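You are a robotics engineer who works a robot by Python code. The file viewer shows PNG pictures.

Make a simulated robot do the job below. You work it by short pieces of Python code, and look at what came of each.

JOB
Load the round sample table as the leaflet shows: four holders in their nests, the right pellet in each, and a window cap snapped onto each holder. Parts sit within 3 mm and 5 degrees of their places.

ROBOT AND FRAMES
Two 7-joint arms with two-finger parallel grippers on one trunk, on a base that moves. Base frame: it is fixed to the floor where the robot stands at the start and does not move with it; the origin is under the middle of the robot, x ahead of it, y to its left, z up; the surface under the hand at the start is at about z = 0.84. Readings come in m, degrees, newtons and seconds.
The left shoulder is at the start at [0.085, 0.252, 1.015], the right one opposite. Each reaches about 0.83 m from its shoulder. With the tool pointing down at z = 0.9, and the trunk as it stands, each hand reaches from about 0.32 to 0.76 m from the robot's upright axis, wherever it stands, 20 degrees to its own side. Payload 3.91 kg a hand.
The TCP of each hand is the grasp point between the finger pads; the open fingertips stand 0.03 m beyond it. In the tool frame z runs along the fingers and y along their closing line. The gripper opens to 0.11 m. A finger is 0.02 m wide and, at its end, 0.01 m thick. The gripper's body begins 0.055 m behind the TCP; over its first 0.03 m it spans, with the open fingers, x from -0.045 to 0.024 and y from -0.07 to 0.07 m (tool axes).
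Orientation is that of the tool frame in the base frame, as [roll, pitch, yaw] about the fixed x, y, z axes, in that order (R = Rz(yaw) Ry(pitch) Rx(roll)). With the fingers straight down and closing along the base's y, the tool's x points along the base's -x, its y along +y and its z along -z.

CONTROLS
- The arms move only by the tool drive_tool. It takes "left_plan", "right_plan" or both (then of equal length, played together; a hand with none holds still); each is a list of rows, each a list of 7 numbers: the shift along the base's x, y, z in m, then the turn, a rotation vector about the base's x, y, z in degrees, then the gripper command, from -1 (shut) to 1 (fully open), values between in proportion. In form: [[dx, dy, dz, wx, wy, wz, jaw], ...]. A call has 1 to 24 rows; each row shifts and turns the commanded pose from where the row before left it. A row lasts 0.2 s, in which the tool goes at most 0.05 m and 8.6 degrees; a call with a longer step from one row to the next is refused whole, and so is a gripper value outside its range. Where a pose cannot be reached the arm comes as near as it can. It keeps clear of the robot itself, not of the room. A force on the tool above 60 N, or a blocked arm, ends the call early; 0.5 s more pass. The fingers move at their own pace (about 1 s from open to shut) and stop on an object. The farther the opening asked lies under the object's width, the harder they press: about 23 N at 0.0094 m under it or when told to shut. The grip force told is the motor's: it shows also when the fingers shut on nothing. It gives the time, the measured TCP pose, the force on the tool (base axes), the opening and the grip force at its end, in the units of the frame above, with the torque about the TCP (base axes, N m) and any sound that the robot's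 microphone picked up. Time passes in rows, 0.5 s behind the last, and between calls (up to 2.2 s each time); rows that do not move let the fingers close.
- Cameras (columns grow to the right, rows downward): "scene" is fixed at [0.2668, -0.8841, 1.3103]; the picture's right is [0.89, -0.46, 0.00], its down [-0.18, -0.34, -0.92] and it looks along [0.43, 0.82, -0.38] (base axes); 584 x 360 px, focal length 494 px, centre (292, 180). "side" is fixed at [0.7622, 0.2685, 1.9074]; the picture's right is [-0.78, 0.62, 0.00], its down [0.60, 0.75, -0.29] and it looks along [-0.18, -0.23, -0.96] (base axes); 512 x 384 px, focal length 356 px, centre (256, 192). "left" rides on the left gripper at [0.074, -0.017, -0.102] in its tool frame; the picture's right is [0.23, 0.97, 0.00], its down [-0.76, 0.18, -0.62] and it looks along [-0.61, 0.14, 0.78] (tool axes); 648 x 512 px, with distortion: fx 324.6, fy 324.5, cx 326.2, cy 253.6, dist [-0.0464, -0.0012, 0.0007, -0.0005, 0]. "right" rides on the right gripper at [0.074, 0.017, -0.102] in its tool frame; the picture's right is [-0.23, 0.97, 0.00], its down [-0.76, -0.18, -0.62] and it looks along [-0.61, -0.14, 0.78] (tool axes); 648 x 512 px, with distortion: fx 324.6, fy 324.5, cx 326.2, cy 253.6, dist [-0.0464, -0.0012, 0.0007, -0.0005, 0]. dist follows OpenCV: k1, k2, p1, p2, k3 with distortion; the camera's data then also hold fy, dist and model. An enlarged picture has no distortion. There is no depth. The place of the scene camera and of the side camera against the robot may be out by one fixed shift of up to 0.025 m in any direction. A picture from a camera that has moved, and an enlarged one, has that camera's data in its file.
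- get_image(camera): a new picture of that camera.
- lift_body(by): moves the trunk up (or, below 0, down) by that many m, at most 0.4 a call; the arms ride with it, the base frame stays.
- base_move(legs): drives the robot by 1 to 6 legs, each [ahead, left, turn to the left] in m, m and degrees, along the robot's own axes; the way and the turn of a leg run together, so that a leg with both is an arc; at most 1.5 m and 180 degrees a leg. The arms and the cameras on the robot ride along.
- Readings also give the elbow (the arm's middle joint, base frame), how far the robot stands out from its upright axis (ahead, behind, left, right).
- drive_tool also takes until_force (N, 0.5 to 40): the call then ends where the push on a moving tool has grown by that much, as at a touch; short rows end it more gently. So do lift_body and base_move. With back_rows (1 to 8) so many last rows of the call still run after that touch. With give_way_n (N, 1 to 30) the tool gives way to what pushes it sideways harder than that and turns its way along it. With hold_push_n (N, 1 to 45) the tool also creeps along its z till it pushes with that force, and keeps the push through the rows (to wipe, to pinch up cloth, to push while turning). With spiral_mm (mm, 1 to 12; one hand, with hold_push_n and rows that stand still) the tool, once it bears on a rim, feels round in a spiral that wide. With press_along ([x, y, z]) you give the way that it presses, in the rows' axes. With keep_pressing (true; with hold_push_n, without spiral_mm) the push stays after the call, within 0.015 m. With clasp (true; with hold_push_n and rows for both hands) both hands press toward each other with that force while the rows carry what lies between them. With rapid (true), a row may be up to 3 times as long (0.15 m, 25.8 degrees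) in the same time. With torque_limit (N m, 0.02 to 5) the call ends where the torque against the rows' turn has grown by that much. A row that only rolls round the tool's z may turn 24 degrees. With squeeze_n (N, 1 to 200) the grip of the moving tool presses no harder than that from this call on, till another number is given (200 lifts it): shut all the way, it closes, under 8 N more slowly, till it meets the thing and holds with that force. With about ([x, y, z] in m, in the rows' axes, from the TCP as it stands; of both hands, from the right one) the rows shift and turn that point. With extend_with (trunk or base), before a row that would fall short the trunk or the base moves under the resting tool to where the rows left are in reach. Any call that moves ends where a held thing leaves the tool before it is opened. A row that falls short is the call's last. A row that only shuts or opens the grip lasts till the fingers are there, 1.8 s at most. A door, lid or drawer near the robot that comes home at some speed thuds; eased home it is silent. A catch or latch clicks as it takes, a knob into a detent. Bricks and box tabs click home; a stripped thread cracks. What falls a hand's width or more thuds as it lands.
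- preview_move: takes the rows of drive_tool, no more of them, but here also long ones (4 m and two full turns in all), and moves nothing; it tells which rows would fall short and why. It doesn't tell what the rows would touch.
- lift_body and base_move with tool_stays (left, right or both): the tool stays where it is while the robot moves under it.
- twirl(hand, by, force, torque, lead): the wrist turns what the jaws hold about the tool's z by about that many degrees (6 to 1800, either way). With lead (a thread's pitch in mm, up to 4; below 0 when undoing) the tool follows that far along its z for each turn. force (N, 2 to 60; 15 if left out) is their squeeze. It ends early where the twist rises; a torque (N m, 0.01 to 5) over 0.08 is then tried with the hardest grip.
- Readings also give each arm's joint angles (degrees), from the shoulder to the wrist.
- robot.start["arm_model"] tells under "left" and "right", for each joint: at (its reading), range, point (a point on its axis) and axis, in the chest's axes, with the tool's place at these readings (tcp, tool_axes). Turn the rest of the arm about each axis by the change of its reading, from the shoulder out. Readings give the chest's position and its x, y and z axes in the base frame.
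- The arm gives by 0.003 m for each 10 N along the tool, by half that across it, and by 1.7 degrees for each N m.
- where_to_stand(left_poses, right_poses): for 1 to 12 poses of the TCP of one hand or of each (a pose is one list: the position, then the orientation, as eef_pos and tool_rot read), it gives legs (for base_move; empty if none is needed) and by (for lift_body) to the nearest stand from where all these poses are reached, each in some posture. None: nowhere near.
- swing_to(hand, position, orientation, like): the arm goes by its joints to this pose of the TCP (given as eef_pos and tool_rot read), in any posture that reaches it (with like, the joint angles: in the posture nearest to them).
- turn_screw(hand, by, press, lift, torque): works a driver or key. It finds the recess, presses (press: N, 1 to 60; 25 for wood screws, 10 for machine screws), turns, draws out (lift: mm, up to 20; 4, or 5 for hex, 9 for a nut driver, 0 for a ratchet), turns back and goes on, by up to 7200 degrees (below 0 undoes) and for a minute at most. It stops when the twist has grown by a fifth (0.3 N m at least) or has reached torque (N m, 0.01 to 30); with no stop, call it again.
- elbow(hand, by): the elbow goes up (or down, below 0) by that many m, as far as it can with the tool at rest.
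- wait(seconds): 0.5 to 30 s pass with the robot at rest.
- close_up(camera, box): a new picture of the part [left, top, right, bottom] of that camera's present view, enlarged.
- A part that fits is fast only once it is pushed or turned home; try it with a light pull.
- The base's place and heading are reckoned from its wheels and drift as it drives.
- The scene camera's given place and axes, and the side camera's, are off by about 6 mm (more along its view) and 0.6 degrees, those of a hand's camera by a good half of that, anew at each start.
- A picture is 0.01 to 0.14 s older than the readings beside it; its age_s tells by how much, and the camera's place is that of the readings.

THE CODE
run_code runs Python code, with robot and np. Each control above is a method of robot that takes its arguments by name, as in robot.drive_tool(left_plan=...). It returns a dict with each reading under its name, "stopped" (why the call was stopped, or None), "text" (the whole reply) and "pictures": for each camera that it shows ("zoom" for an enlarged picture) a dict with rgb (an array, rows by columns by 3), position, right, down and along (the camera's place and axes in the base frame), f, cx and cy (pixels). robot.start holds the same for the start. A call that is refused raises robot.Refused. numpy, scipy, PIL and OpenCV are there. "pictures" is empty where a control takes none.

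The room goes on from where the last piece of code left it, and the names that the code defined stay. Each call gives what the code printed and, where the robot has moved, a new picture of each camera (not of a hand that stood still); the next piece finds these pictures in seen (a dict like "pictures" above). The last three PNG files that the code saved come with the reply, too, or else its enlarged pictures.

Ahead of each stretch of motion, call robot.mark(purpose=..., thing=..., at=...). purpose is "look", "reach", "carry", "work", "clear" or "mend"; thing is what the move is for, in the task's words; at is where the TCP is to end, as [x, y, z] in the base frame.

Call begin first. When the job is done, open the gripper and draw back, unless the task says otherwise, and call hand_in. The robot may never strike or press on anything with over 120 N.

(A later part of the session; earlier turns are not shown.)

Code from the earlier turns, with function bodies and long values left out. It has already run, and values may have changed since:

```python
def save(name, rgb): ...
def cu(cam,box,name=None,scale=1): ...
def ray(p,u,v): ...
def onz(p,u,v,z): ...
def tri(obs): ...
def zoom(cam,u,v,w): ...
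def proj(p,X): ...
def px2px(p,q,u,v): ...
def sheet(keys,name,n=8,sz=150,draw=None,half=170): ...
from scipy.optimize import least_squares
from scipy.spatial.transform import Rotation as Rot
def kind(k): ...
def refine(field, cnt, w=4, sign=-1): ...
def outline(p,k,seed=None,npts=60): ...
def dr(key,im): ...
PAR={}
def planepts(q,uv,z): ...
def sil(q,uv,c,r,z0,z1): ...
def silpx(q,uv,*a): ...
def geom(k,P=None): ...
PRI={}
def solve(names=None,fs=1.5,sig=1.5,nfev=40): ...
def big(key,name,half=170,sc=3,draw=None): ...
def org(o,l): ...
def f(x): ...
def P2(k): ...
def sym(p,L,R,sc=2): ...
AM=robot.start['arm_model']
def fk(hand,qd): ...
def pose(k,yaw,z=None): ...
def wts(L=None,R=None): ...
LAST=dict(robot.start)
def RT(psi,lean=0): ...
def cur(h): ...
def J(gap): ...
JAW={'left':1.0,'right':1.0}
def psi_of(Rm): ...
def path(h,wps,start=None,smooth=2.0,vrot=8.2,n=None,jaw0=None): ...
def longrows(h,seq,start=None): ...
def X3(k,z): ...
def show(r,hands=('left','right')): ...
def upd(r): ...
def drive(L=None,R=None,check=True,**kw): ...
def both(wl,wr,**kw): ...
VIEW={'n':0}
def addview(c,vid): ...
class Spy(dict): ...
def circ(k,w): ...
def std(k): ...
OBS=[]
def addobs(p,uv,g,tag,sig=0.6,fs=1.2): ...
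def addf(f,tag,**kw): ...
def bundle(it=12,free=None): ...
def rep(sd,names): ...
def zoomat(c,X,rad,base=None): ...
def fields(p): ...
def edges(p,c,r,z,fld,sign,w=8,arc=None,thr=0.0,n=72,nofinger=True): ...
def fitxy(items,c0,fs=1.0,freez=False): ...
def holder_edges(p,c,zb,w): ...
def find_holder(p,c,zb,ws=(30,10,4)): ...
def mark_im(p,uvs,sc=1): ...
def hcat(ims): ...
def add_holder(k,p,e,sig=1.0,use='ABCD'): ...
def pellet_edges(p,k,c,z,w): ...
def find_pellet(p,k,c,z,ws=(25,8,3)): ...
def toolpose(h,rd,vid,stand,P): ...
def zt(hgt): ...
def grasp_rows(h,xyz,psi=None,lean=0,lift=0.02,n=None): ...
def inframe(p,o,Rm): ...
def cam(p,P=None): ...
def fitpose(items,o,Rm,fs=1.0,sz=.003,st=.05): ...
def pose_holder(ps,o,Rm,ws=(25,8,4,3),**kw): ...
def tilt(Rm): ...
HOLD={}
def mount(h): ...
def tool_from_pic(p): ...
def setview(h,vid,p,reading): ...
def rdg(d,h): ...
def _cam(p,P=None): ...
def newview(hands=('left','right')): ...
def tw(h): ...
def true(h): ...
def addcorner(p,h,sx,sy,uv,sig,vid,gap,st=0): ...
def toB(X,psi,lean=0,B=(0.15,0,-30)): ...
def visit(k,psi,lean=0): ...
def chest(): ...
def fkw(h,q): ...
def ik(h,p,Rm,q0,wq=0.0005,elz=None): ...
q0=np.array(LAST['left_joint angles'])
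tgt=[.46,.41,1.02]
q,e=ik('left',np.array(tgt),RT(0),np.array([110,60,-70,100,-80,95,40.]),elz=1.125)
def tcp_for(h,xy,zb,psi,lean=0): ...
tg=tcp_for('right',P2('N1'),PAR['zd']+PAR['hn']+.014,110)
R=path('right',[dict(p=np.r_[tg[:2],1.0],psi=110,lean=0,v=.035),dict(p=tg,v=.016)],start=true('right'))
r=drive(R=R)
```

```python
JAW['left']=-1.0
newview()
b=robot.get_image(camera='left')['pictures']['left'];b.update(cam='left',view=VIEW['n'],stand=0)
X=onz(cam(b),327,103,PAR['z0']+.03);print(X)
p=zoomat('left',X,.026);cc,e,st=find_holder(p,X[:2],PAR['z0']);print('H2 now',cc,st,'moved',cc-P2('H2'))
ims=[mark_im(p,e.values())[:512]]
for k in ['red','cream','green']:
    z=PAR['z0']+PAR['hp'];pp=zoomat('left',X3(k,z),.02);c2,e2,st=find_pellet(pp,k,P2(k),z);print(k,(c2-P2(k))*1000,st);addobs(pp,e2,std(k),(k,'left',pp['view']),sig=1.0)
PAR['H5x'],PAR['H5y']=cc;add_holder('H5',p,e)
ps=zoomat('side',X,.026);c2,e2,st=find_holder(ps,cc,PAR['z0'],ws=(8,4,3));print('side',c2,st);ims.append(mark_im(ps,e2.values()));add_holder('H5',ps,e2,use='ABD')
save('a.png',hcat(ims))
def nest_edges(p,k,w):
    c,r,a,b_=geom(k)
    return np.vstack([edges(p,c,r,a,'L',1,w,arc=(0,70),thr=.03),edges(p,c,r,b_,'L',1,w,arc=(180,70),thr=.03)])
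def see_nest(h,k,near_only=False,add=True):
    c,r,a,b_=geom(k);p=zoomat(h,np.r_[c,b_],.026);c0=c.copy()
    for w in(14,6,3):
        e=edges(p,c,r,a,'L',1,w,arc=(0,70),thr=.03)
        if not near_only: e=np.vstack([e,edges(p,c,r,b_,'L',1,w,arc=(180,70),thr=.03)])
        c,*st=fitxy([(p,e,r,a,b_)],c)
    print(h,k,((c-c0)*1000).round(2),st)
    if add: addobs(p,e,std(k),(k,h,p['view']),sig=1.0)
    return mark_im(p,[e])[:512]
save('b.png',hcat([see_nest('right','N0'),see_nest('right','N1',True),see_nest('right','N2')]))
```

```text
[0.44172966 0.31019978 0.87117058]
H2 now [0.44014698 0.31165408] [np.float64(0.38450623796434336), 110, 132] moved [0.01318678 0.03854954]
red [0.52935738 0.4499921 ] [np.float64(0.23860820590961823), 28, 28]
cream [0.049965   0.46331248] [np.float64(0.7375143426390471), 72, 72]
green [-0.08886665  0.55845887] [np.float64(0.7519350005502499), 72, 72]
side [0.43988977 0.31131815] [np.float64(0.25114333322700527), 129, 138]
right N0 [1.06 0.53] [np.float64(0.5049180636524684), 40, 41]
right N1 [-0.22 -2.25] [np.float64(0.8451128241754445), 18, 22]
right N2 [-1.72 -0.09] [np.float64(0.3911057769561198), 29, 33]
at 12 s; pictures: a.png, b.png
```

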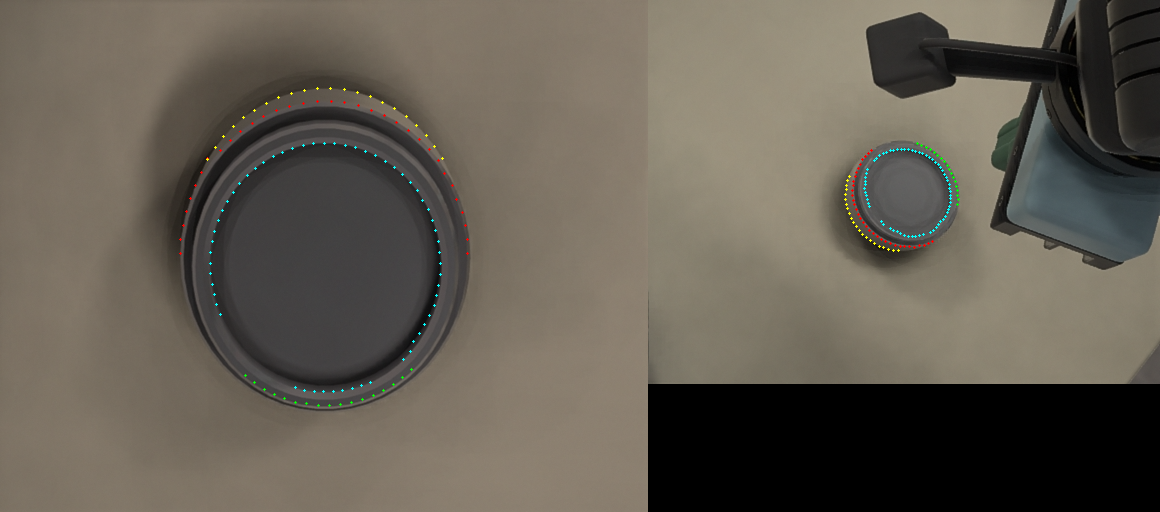

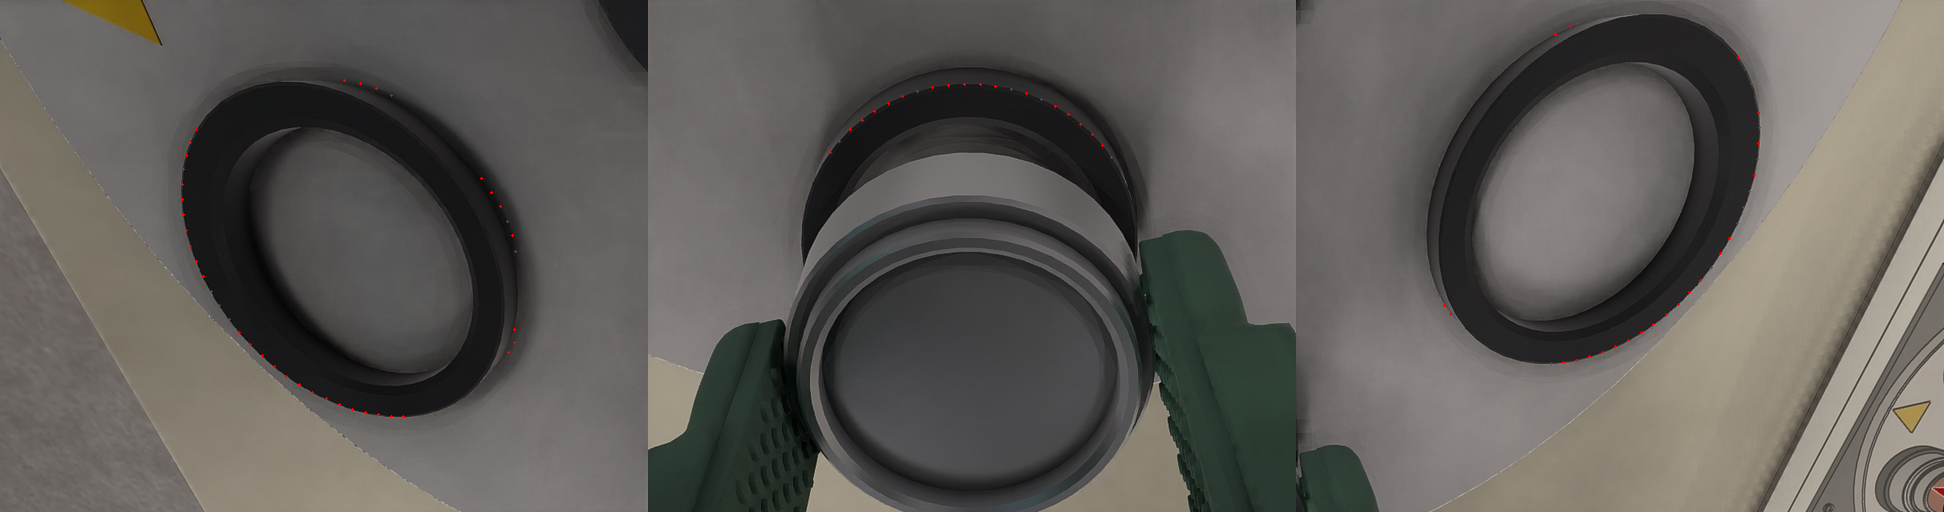

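```python
OBS[:]=[o for o in OBS if not(o['tag'][0][0]=='N' and len(o['tag'])==3 and o['tag'][2]==VIEW['n'])]
PAR['rT']=.0286;PRI['rT']=(.0286,.0003)
def ntop(k):
    def g(P):
        c,r,a,b=geom(k,P);return c,P['rT'],b,b
    return g
def see_nest(h,k,arc=None,add=True,ws=(14,6,3)):
    c,r,z,_=ntop(k)(PAR);p=zoomat(h,np.r_[c,z],.026);c0=c.copy()
    for w in ws:
        e=edges(p,c,r,z,'L',1,w,arc=arc,thr=.04)
        c,*st=fitxy([(p,e,r,z,z)],c)
    print(h,k,((c-c0)*1000).round(2),st)
    if add: addobs(p,e,ntop(k),(k,h,p['view']),sig=1.0)
    return mark_im(p,[e])[:512]
save('b.png',hcat([see_nest('right','N0'),see_nest('right','N1',(0,65)),see_nest('right','N2')]))
c,sd=bundle();print(c);rep(sd,['z0','zd','tx','ty','an','rT','fz','right0','right1','right2','left0','left1','left2'])
def held_holder(h,hg=.013,lean=0):
    t,Rt=tw(h);o=t+Rt@HOLD[h][0] if h in HOLD else t+Rt@[0,0,PAR['fz']]-[0,0,hg]
    p=zoomat(h,o+[0,0,.025],.026)
    o,R1,s,es=pose_holder([p],o,np.eye(3),sz=.0003);print(h,'in hand',(Rt.T@(o-t)*1000).round(2),'tilt',tilt(R1),s,'world',o.round(4))
    HOLD[h]=(Rt.T@(o-t),Rt.T@R1);return o,mark_im(p,es[0].values())[:512]
o,im=held_holder('right');print('nest',P2('N1'),'err',(P2('N1')-o[:2])*1000,tw('right')[0])
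ps=zoomat('scene',o+[0,0,.005],.03);o2,R2,s,es=pose_holder([ps],o,np.eye(3),ws=(8,4,3),sz=.0005);print('scene',o2,tilt(R2),s)
save('a.png',hcat([im,mark_im(ps,es[0].values(),2)]))
```

```text
right N0 [0.69 0.31] [np.float64(0.7181383951367302), 67, 67]
right N1 [-0.48  0.53] [np.float64(0.1978600582838514), 25, 26]
right N2 [-1.33 -0.2 ] [np.float64(0.7437134607652978), 72, 72]
365.5784360243533
z0 0.8409(0.7) | zd 0.8987(0.7) | tx 0.5408(0.3) | ty -0.1370(0.3) | an -2.4532(0.8) | rT 0.0288(0.1) | fz 0.0293(0.7) | right0 0.0015(0.3) | right1 0.0009(0.5) | right2 -0.0003(0.6) | left0 0.0001(0.2) | left1 -0.0029(0.5) | left2 0.0026(0.6)
right in hand [ 9.200e-01 -3.000e-02  4.361e+01] tilt [ 0.01 -0.57] 0.21 world [ 0.5566 -0.2297  0.924 ]
nest [ 0.55652026 -0.23159574] err [-0.08664305 -1.87108156] [ 0.55684446 -0.23068738  0.9676075 ]
scene [ 0.55625426 -0.23041892  0.92406873] [ 0.07 -0.46] 0.29
at 12 s; pictures: b.png, a.png
```

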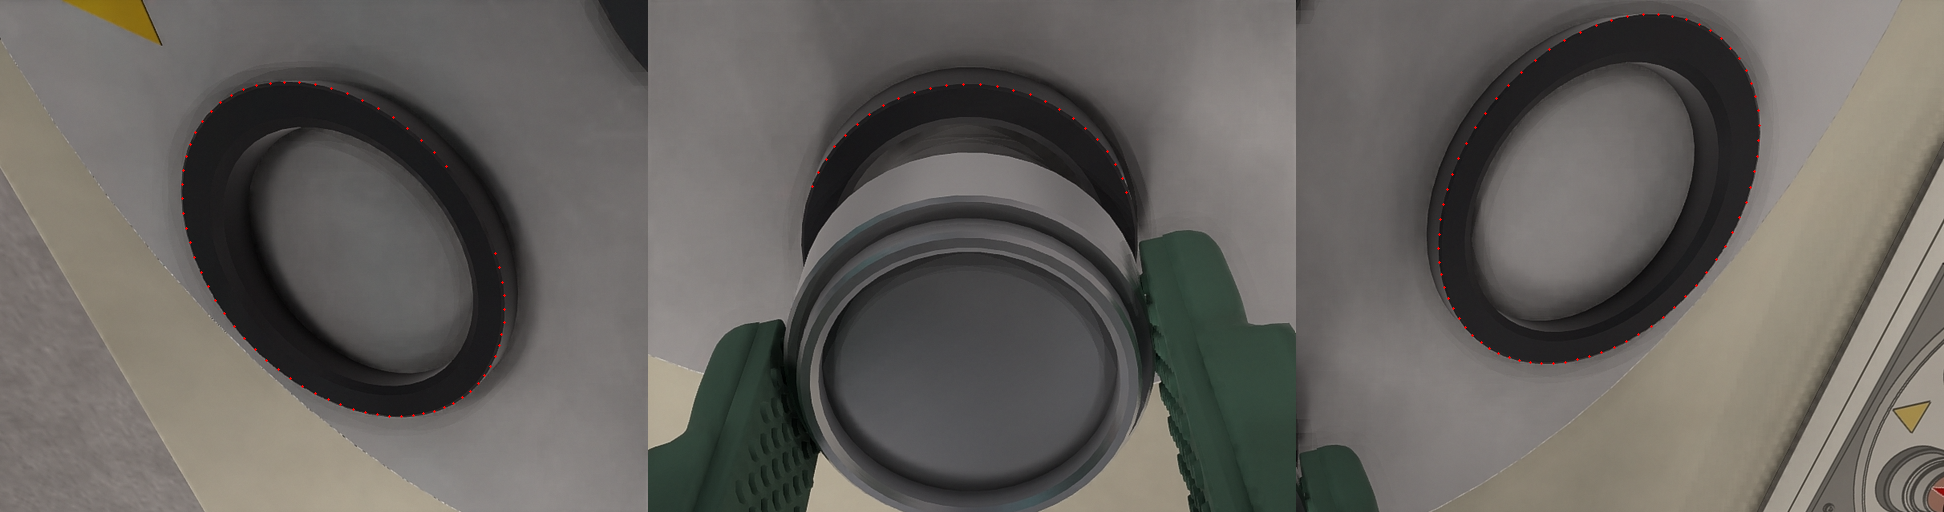

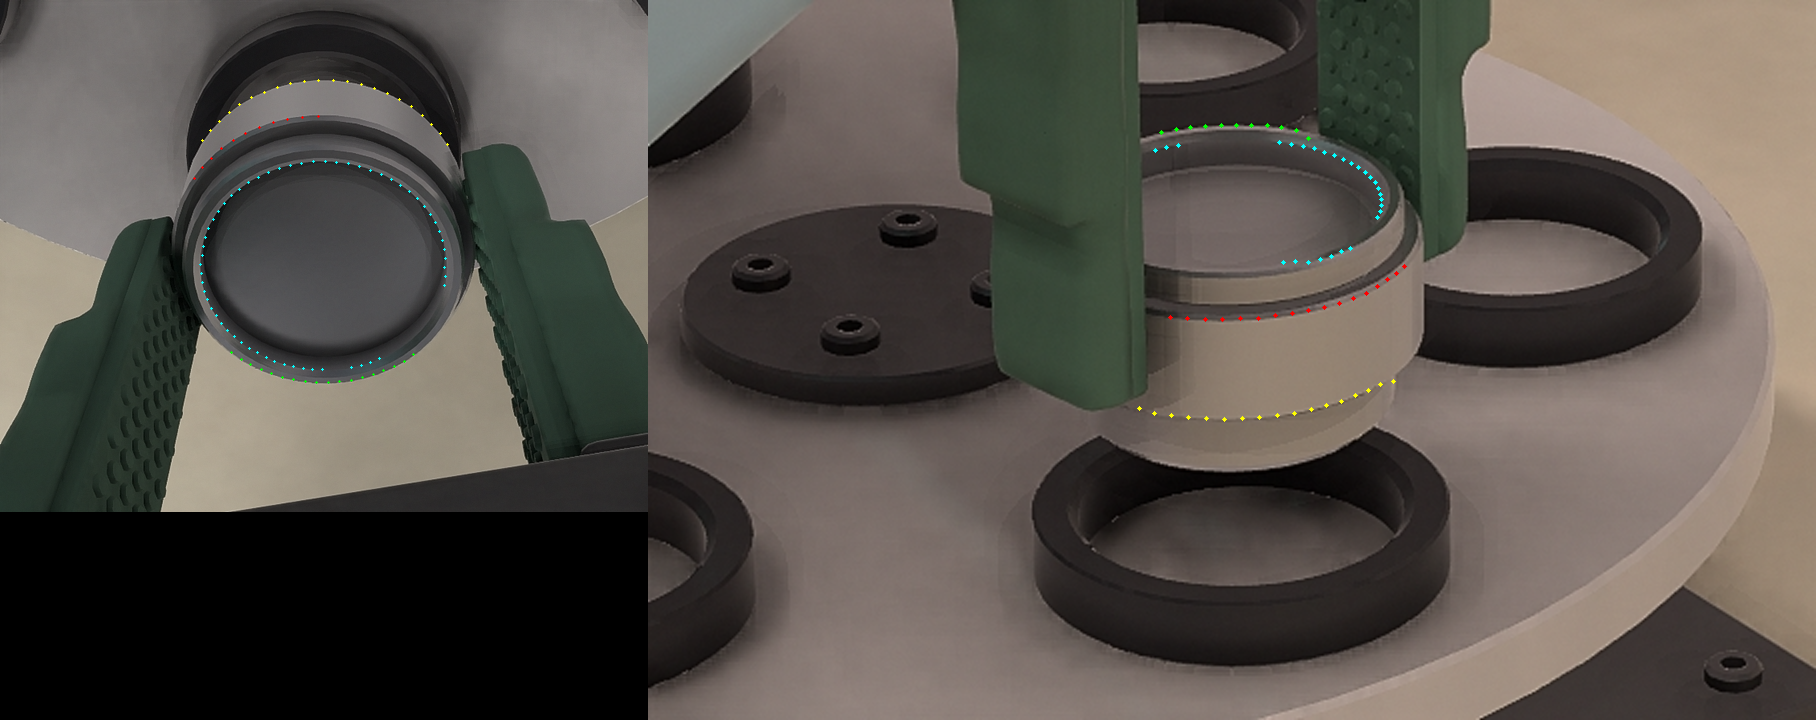

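```python
def lower_rows(h,dxy,dz,first=0.010,step=.004):
    j=JAW[h];rows=[[dxy[0]*.6,dxy[1]*.6,-first*.4,0,0,0,j],[dxy[0]*.4,dxy[1]*.4,-first*.6,0,0,0,j]]
    n=int(np.ceil((dz-first)/step));rows+=[[0,0,-(dz-first)/n,0,0,0,j]]*n
    return [[float(x) for x in r] for r in rows]
robot.mark(purpose='carry',thing='holder',at=[0.5567,-0.2322,0.942])
r=drive(R=lower_rows('right',[.0001,-.0015],.0273),until_force=6)
newview();o,im=held_holder('right')
ps=zoomat('scene',o+[0,0,.01],.03);o2,R2,s,es=pose_holder([ps],o,np.eye(3),ws=(8,4,3),sz=.0005);print('scene',o2,tilt(R2),s,P2('N1'),PAR['zd'])
save('a.png',hcat([im,mark_im(ps,es[0].values(),2)]))
```

```text
t 14.5 stopped: stopped in row 7 (right hand): the force on the tool changed by as much as was asked; the commanded pose now lies on the row's line, as far along as the tool got
right p [0.5563, -0.2327, 0.9438] rot [179.8, 0.0, 109.7] F [-0.2, 0.0, -0.1] M [-0.05, 0.0, 0.0] gap 0.051 grip 23.0 q [113.1, 41.0, -77.5, 92.2, -94.3, 98.6, -59.3] elb [0.3381, -0.4475, 1.0889]
  right joints allow a turn about the tool's z of [230.0, -110.0]
  trunk travel left (down, up) [-0.374, 0.14]
  robot x, y, heading [0.005, 0.0039, -0.0]
  stands out [0.617, 0.3, 0.567, 0.522]
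  chest position [0.0511, 0.0002, 1.1203]
  chest axes [[0.8744, 0.0, -0.4853], [0.0, 1.0, 0.0], [0.4853, 0.0, 0.8744]]
  stopped in row 7 (right hand) the force on the tool changed by as much as was asked; the commanded pose now lies on the row's line, as far along as the tool got
right in hand [ 0.88 -0.06 43.61] tilt [ 0.01 -0.38] 0.18 world [ 0.5558 -0.2313  0.8996]
scene [ 0.55527703 -0.23338392  0.89972913] [-0.25  0.52] 0.52 [ 0.55652026 -0.23159574] 0.8986559423282651
at 14 s; pictures: scene, right, side, a.png
```

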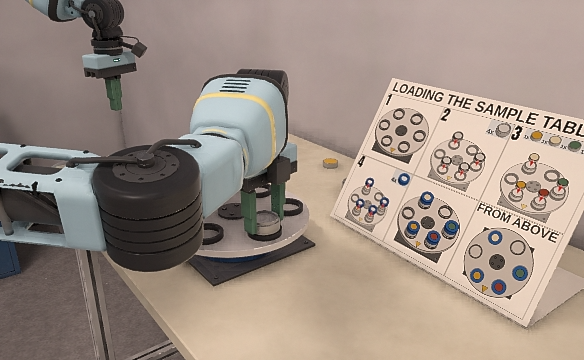

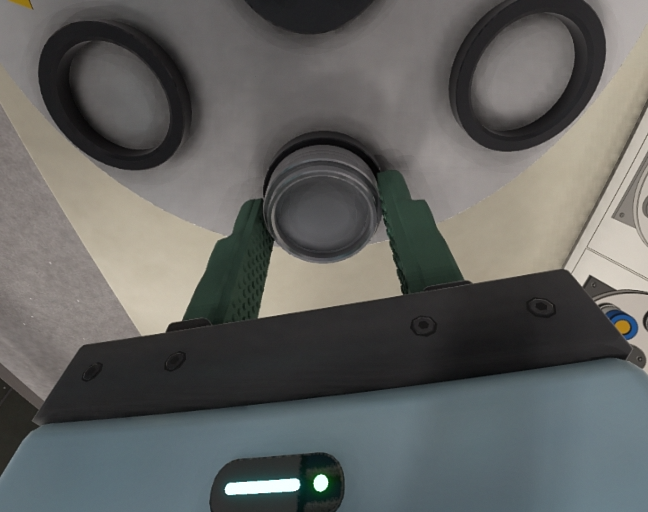

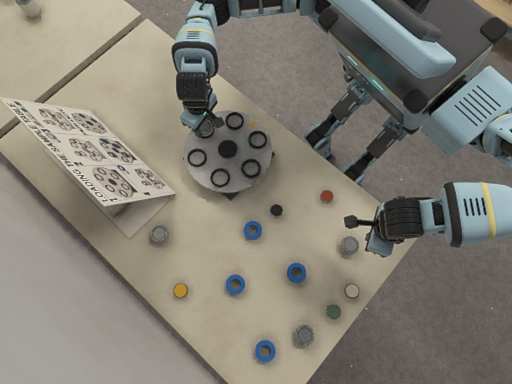

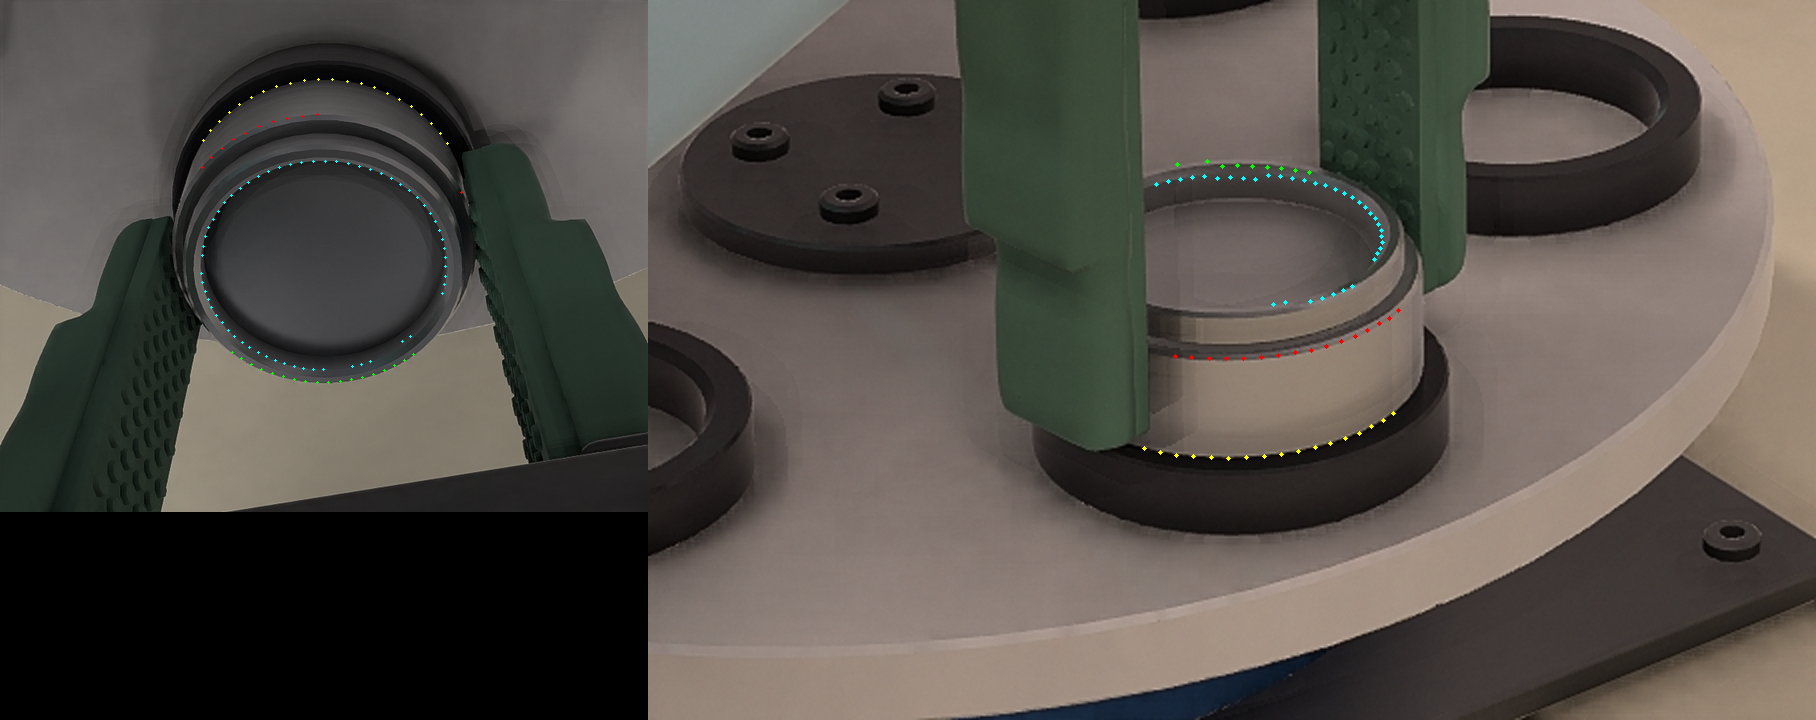

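```python
def release_rows(h,gap):
    return [[0,0,0,0,0,0,J(gap)]]
robot.mark(purpose='clear',thing='holder',at=[0.53,-0.17,1.01])
st=true('right')
R=release_rows('right',.068)+path('right',[dict(dp=[0,0,.04],v=.025),dict(p=[.53,-.17,1.01],jaw=J(.062))],start=st,jaw0=J(.068))
r=drive(R=R)
tgt=[*map(float,P2('H5')),0.995];psi=-10
q,e=ik('left',np.array(tgt),RT(psi),np.array([110,60,-70,100,-80,95,40.]),elz=1.10);print(q.round(0),e)
q0=np.array(LAST['left_joint angles'])
P_=[fkw('left',q0+(q-q0)*s) for s in np.linspace(0,1,21)];pp=np.array([x[0] for x in P_]);print(pp.min(0),pp.max(0),max(np.degrees(np.arccos(min(1,-x[1][2,2]))) for x in P_))
assert e<.01 and pp.min(0)[2]>.96
robot.mark(purpose='mend',thing='fallen holder',at=tgt)
r=upd(robot.swing_to(hand='left',position=tgt,orientation=[float(v) for v in Rot.from_matrix(RT(psi)).as_euler('xyz',degrees=True)],like=[float(v) for v in q]));show(r,['left'])
```

```text
t 16.8 stopped: None
right p [0.5305, -0.17, 1.0103] rot [180.0, 0.0, 110.1] F [-0.5, 1.3, 1.7] M [-0.01, -0.04, 0.0] gap 0.062 grip 0.2 q [122.2, 34.8, -78.7, 95.0, -86.3, 102.8, -49.2] elb [0.3608, -0.4132, 1.13]
  right joints allow a turn about the tool's z of [220.0, -120.0]
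  trunk travel left (down, up) [-0.374, 0.14]
  robot x, y, heading [0.005, 0.0039, -0.0]
  stands out [0.591, 0.3, 0.567, 0.49]
  chest position [0.052, -0.0011, 1.1182]
  chest axes [[0.8738, 0.0, -0.4864], [0.0, 1.0, 0.0], [0.4864, 0.0, 0.8738]]
[113.  63. -68. 118. -85. 106.  45.] 1.4386460757825444e-05
[0.37387699 0.31140761 0.96895308] [0.43997723 0.45002239 1.03843906] 13.796589493881482
t 21.3 stopped: None
left p [0.4409, 0.3119, 0.9943] rot [179.9, 0.0, -9.9] F [-1.0, 0.4, -1.0] M [-0.03, 0.02, -0.02] gap 0.0001 grip 13.8 q [112.6, 63.1, -68.5, 117.8, -85.1, 105.2, 44.9] elb [0.247, 0.5361, 1.1023]
  trunk travel left (down, up) [-0.374, 0.14]
  robot x, y, heading [0.005, 0.0039, -0.0]
  stands out [0.591, 0.3, 0.61, 0.49]
  chest position [0.0518, -0.0012, 1.1201]
  chest axes [[0.8746, 0.0, -0.4848], [0.0, 1.0, 0.0001], [0.4848, 0.0, 0.8746]]
at 21 s; pictures: scene, right, left, side
```

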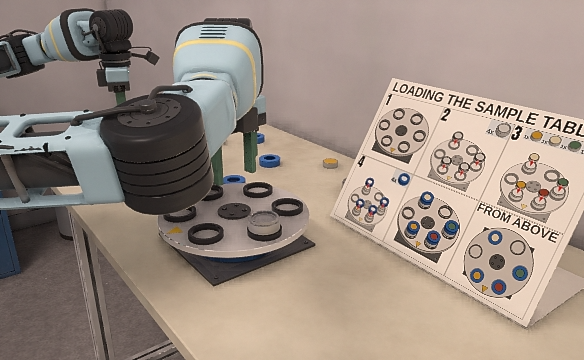

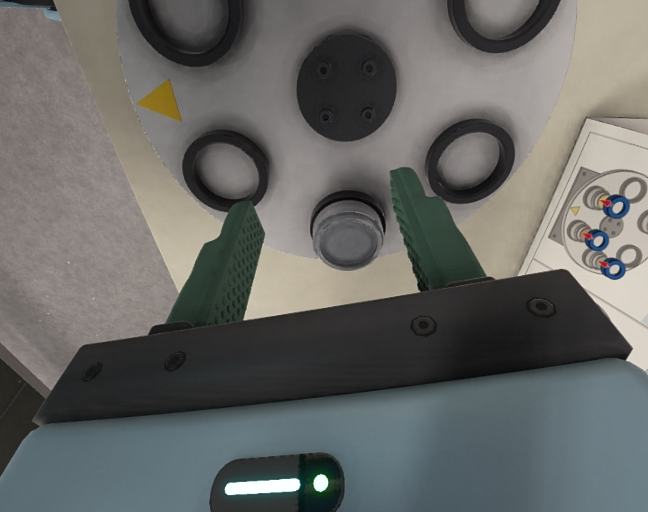

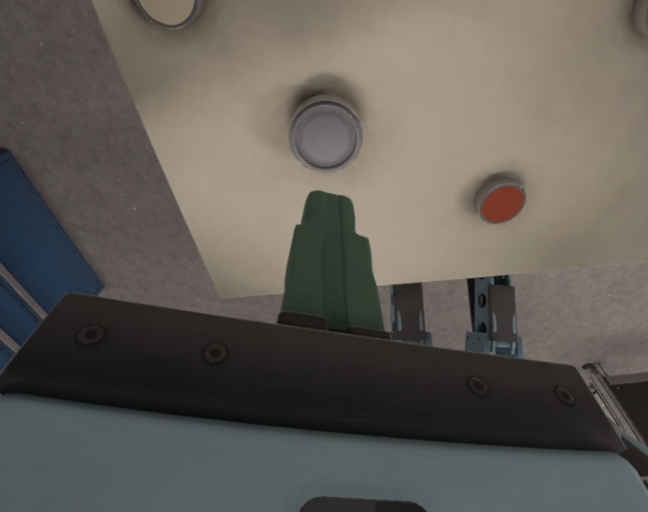

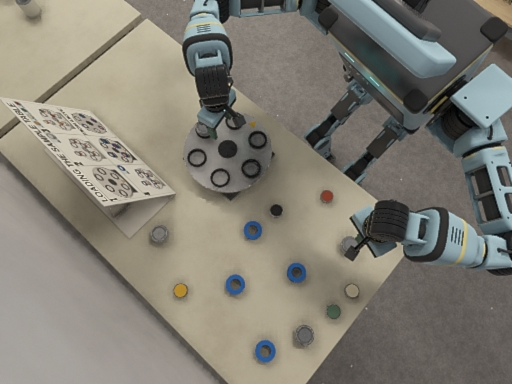

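```python
newview()
p=zoomat('left',X3('H5',PAR['z0']+.025),.026);cc,e,st=find_holder(p,P2('H5'),PAR['z0']);print('H5',(cc-P2('H5'))*1000,st);add_holder('H5',p,e)
def see_pellet(h,k,ws=(25,8,3)):
    z=PAR['z0']+PAR['hp'];p=zoomat(h,X3(k,z),.02);c2,e2,st=find_pellet(p,k,P2(k),z,ws);print(h,k,((c2-P2(k))*1000).round(2),st);addobs(p,e2,std(k),(k,h,p['view']),sig=1.0);return mark_im(p,[e2])[:512]
ims=[mark_im(p,e.values())[:512],see_pellet('left','red'),see_pellet('left','cream')]
ims2=[see_nest('right',k) for k in['N0','N2','N3','N5']]
c,sd=bundle();print(c);rep(sd,['z0','zd','tx','ty','an','H5x','H5y','redx','redy','fz'])
def seated_holder(cams,k):
    o=np.r_[P2(k),PAR['zd']];ps=[zoomat(c,o+[0,0,.02],.028) for c in cams]
    o2,R2,s,es=pose_holder(ps,o,np.eye(3),ws=(8,4,3));print(k,'holder off nest',((o2-o)*1000).round(2),tilt(R2),s)
    return o2,hcat([mark_im(p,e.values())[:512] for p,e in zip(ps,es)])
o,im=seated_holder(['right','scene'],'N1')
save('a.png',hcat(ims));save('b.png',im)
print(tw('left')[0],tw('right')[0])
for B in[(0.15,0,-30)]:
  for seq in [[('N0',0),('H3',30),('N5',30),('H4',98,15),('N3',60,15)],[('N3',0),('yellow',10),('N5',10),('green',20),('N1',20),('cream',20),('N3',20)],[('N0',0),('C1',20),('N0',20),('C2',20),('N5',20),('C3',20),('N1',20),('C4',20)]]:
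    s=[([.45,.42,1.0],-10)]+[toB(*w,B=B) for v in seq for w in visit(*v)]
    print(B,robot.preview_move(left_plan=longrows('left',s[:13]))['text'])
    s=[([.45,.42,1.0],-10)]+[toB(*w,B=B) for v in seq[-4:] for w in visit(*v)]
    print(B,robot.preview_move(left_plan=longrows('left',s[:13]))['text'])
```

```text
H5 [ 0.5556832  -0.24464521] [np.float64(0.18606535936003257), 145, 145]
left red [ 0.79 -0.01] [np.float64(0.48299150414359693), 72, 72]
left cream [ 0.31 -0.52] [np.float64(0.24025293224309724), 33, 33]
right N0 [-0.35  0.27] [np.float64(0.026466430334665166), 55, 55]
right N2 [-0.6   0.18] [np.float64(0.2364997879644773), 69, 69]
right N3 [-0.6   0.05] [np.float64(0.040131021276261426), 35, 35]
right N5 [-0.24  0.18] [np.float64(0.23288456440068628), 39, 39]
375.95096372735196
z0 0.8409(0.7) | zd 0.8986(0.7) | tx 0.5407(0.3) | ty -0.1370(0.3) | an -2.4534(0.8) | H5x 0.4401(0.3) | H5y 0.3114(0.3) | redx 0.3887(0.2) | redy 0.1582(0.2) | fz 0.0293(0.7)
N1 holder off nest [-0.69 -0.06  0.18] [0.27 0.2 ] 0.28
[0.44040161 0.31120133 0.99479357] [ 0.53094859 -0.17047667  1.01010811]
(0.15, 0, -30) left hand would fall short: row 8 (row 8: joint 4 at its end (1 is at the shoulder); short by 0.273 m and 0.0 degrees; another posture of the arm reaches the last pose; with extend_with the robot looks for a place from which the rows are in reach)
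(0.15, 0, -30) left hand would fall short: row 5 (row 5: joint 4 at its end (1 is at the shoulder); short by 0.263 m and 0.0 degrees; another posture of the arm reaches the last pose; with extend_with the robot looks for a place from which the rows are in reach)
(0.15, 0, -30) left hand would fall short: row 11, 12, 13 (row 11: joint 4 at its end (1 is at the shoulder); short by 0.437 m and 8.0 degrees; another posture of the arm reaches the last pose; with extend_with the robot looks for a place from which the rows are in reach)
(0.15, 0, -30) left hand would fall short: row 8, 9, 10, 11 (row 8: joint 4 at its end (1 is at the shoulder); short by 0.348 m and 0.0 degrees; another posture of the arm reaches the last pose; with extend_with the robot looks for a place from which the rows are in reach)
(0.15, 0, -30) left hand would fall short: row 11 (row 11: joint 4 at its end (1 is at the shoulder); short by 0.183 m and 0.0 degrees; another posture of the arm reaches the last pose; with extend_with the robot looks for a place from which the rows are in reach)
(0.15, 0, -30) every row is in reach
at 21 s; pictures: scene, side, a.png, b.png
```

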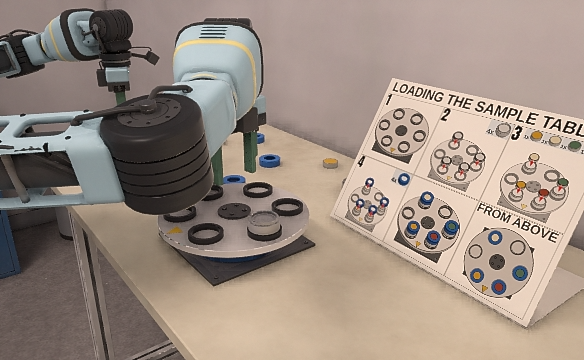

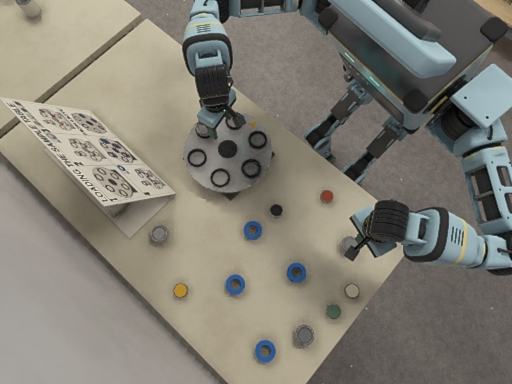

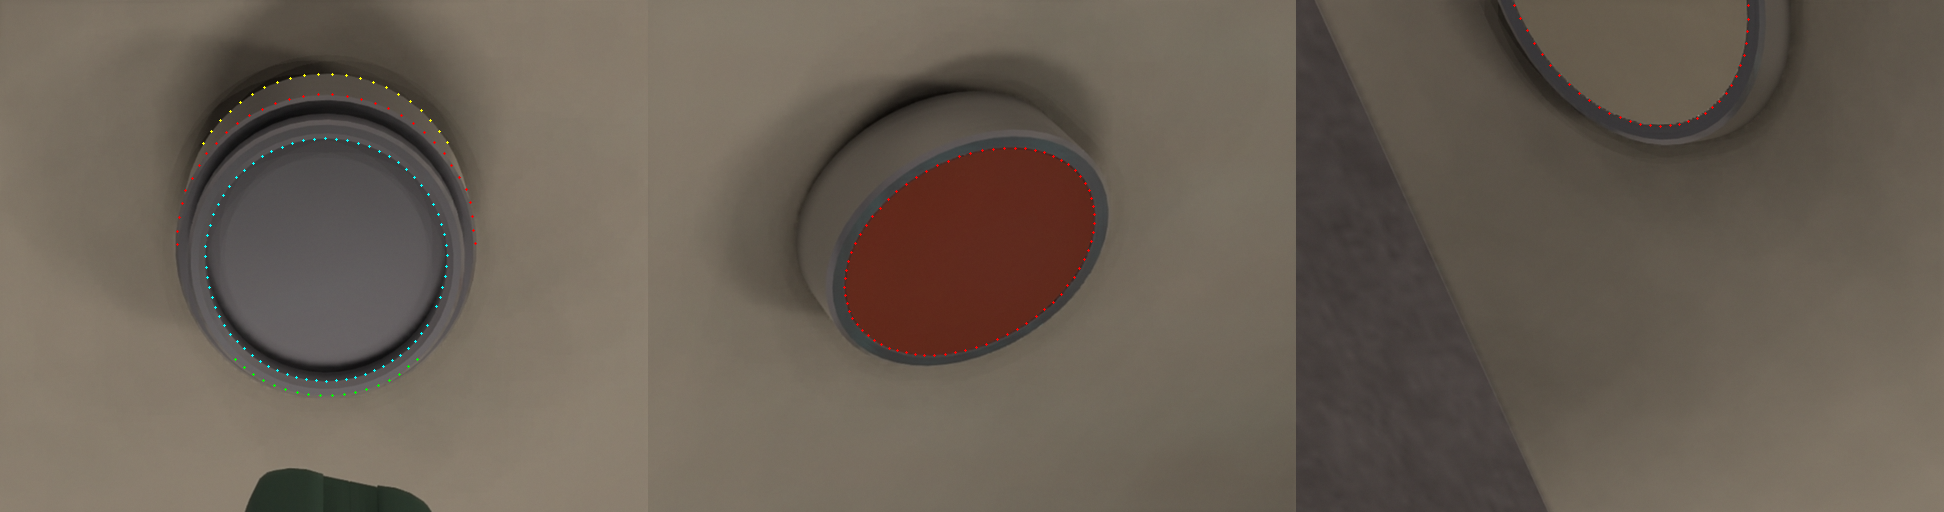

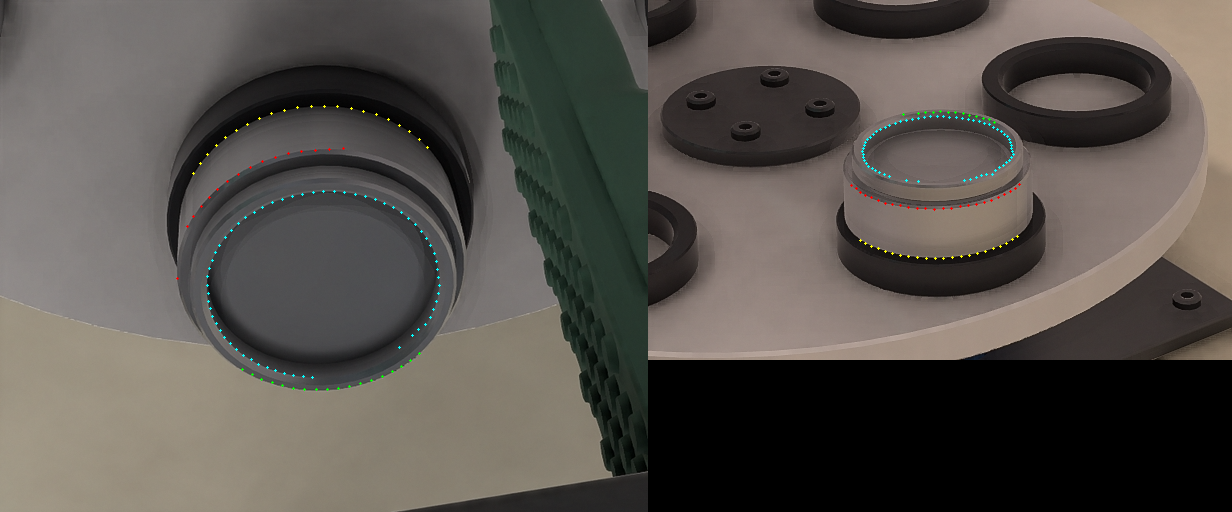

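```python
def tour(seq,B):
    s=[([.45,.42,1.0],-10)]
    for v in seq:
        if v[0]=='via': s.append(toB(np.r_[v[1],1.0],v[2],B=B))
        else: s+=[toB(*w,B=B) for w in visit(*v)]
    return robot.preview_move(left_plan=longrows('left',s))['text']
V=('via',[.63,.13],20)
for B in[(0.15,0,-30),(0.15,0,-25),(0.13,0,-25)]:
  print(B)
  for seq in [[('N5',0),V,('H3',30),V,('N0',30)],[('N0',20),('H4',98,15),('N3',60,15)],[('N3',0),('yellow',10),('N5',10)],[('green',20),V,('N1',20),V,('cream',20)],[('cream',20),V,('N3',20),('C1',20)],[('C2',20),V,('N5',20),V,('C3',20)],[('C4',20),V,('N1',20)]]:
    print('  ',[v[0] for v in seq],tour(seq,B)[:170])
```

```text
(0.15, 0, -30)
   ['N5', 'via', 'H3', 'via', 'N0'] every row is in reach
   ['N0', 'H4', 'N3'] every row is in reach
   ['N3', 'yellow', 'N5'] every row is in reach
   ['green', 'via', 'N1', 'via', 'cream'] every row is in reach
   ['cream', 'via', 'N3', 'C1'] every row is in reach
   ['C2', 'via', 'N5', 'via', 'C3'] every row is in reach
   ['C4', 'via', 'N1'] every row is in reach
(0.15, 0, -25)
   ['N5', 'via', 'H3', 'via', 'N0'] every row is in reach
   ['N0', 'H4', 'N3'] every row is in reach
   ['N3', 'yellow', 'N5'] every row is in reach
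   ['green', 'via', 'N1', 'via', 'cream'] every row is in reach
   ['cream', 'via', 'N3', 'C1'] every row is in reach
   ['C2', 'via', 'N5', 'via', 'C3'] every row is in reach
   ['C4', 'via', 'N1'] every row is in reach
(0.13, 0, -25)
   ['N5', 'via', 'H3', 'via', 'N0'] every row is in reach
   ['N0', 'H4', 'N3'] every row is in reach
   ['N3', 'yellow', 'N5'] every row is in reach
   ['green', 'via', 'N1', 'via', 'cream'] every row is in reach
   ['cream', 'via', 'N3', 'C1'] every row is in reach
   ['C2', 'via', 'N5', 'via', 'C3'] every row is in reach
   ['C4', 'via', 'N1'] every row is in reach
at 21 s; pictures: scene, side
```

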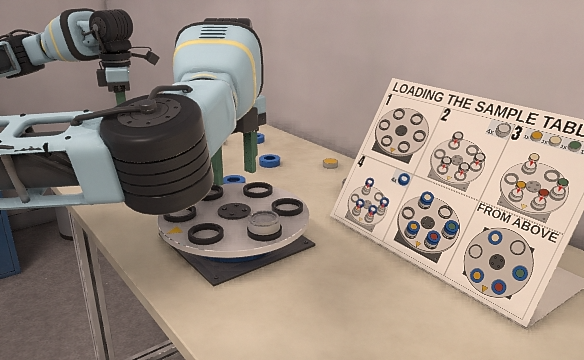

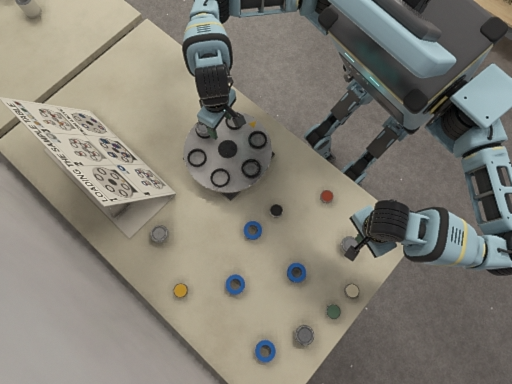

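```python
st=true('left');tg=X3('H5',zt(.0115))
JAW['left']=J(.074)
L=path('left',[dict(p=tg+[0,0,.06],psi=-10,lean=0,v=.018),dict(p=tg,v=.018)],start=st)+[[0,0,0,0,0,0,JAW['left']],[0,0,0,0,0,0,-1.],[0,0,.006,0,0,0,-1],[0,0,.012,0,0,0,-1]]
robot.mark(purpose='mend',thing='fallen holder',at=[float(v) for v in tg])
r=drive(L=L)
newview();HOLD.pop('left',None);o,im=held_holder('left',.0115);save('a.png',im)
```

```text
t 24.6 stopped: None
left p [0.4399, 0.3115, 0.8999] rot [179.9, 0.0, -10.0] F [0.2, -1.0, -1.4] M [0.01, -0.02, -0.02] gap 0.0508 grip 22.7 q [103.7, 64.8, -74.9, 119.5, -95.2, 94.0, 43.6] elb [0.2312, 0.5418, 1.0693]
  left joints allow a turn about the tool's z of [210.0, -130.0]
  trunk travel left (down, up) [-0.374, 0.14]
  robot x, y, heading [0.005, 0.0039, -0.0]
  stands out [0.591, 0.3, 0.613, 0.49]
  chest position [0.0532, -0.0009, 1.1183]
  chest axes [[0.8732, 0.0, -0.4874], [0.0, 1.0, 0.0], [0.4874, 0.0, 0.8732]]
left in hand [-1.34 -0.21 40.78] tilt [-0.11 -0.03] 0.18 world [0.439  0.3117 0.859 ]
at 25 s; pictures: scene, left, side, a.png
```

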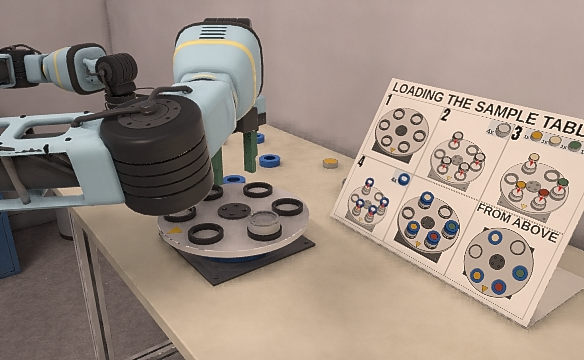

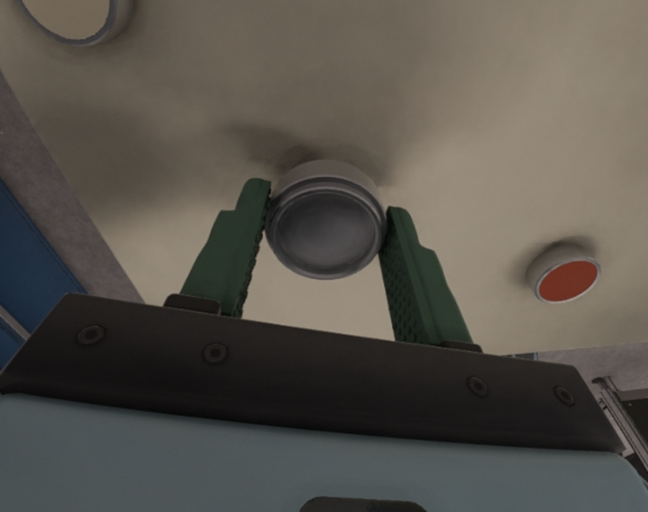

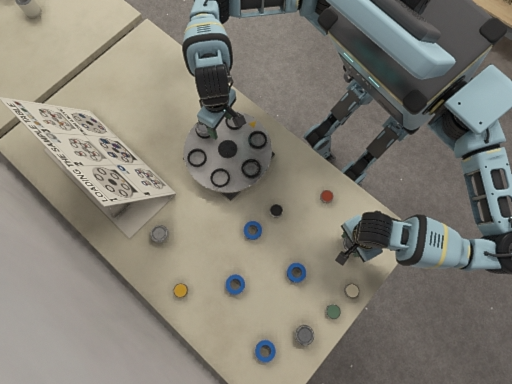

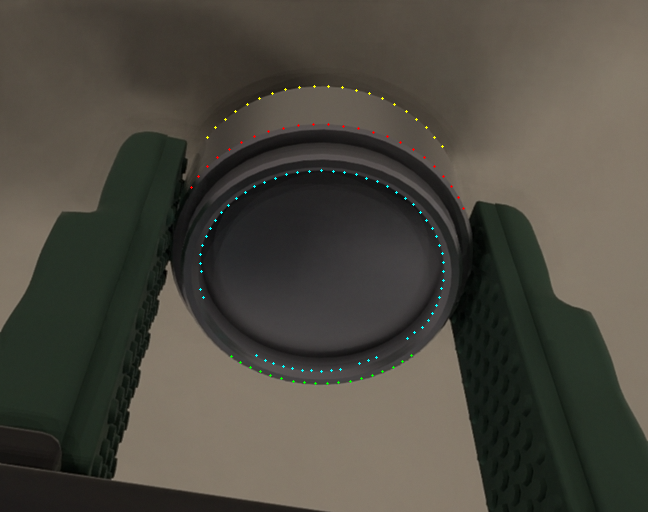

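```python
wl=[dict(dp=[.003,.01,.035],v=.025),dict(p=[.47,.385,.99],psi=5,v=.025),dict(t=3)]
tg=X3('red',zt(.006)+.035)
wr=[dict(p=[.47,.03,1.0],psi=105,jaw=J(.06)),dict(p=tg+[0,0,.04],psi=100),dict(p=tg,v=.025)]
n=len(path('right',wr,start=true('right')))
L=path('left',wl,start=true('left'),n=n);R=path('right',wr,start=true('right'),n=n)
robot.mark(purpose='reach',thing='red pellet',at=[float(v) for v in tg])
r=drive(L,R)
newview();ims=[see_pellet('right','red')]
c,sd=bundle(it=4);rep(sd,['z0','redx','redy']);print(tw('right')[0],tg)
o,im=held_holder('left');save('a.png',hcat(ims+[im]))
```

```text
t 27.4 stopped: None
left p [0.4692, 0.3866, 0.9902] rot [-179.8, -0.2, 5.0] F [0.1, -0.6, -1.3] M [-0.02, 0.02, 0.02] gap 0.0508 grip 23.2 q [111.1, 67.8, -68.6, 107.5, -88.7, 104.6, 44.2] elb [0.2196, 0.5484, 1.1039]
right p [0.389, 0.1589, 0.9108] rot [-179.7, 0.1, 99.9] F [0.0, 0.4, 0.7] M [0.01, -0.01, 0.01] gap 0.0609 grip 0.1 q [115.0, -12.6, -88.3, 82.6, -93.9, 92.2, -4.9] elb [0.3858, -0.1513, 1.0911]
  left joints allow a turn about the tool's z of [210.0, -120.0]
  right joints allow a turn about the tool's z of [180.0, -160.0]
  trunk travel left (down, up) [-0.374, 0.14]
  robot x, y, heading [0.005, 0.0039, -0.0]
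  stands out [0.568, 0.299, 0.623, 0.318]
  chest position [0.0512, 0.0001, 1.1214]
  chest axes [[0.8759, -0.0001, -0.4824], [0.0, 1.0, -0.0001], [0.4824, 0.0001, 0.8759]]
right red [-0.5   0.72] [np.float64(0.24443904207830086), 72, 72]
z0 0.8408(0.7) | redx 0.3887(0.2) | redy 0.1583(0.2)
[0.38900712 0.15831832 0.9113106 ] [0.38872675 0.15823698 0.91115926]
left in hand [-1.4  -0.15 40.8 ] tilt [-0.19 -0.29] 0.23 world [0.4693 0.3861 0.9493]
at 27 s; pictures: scene, right, left, side, a.png
```

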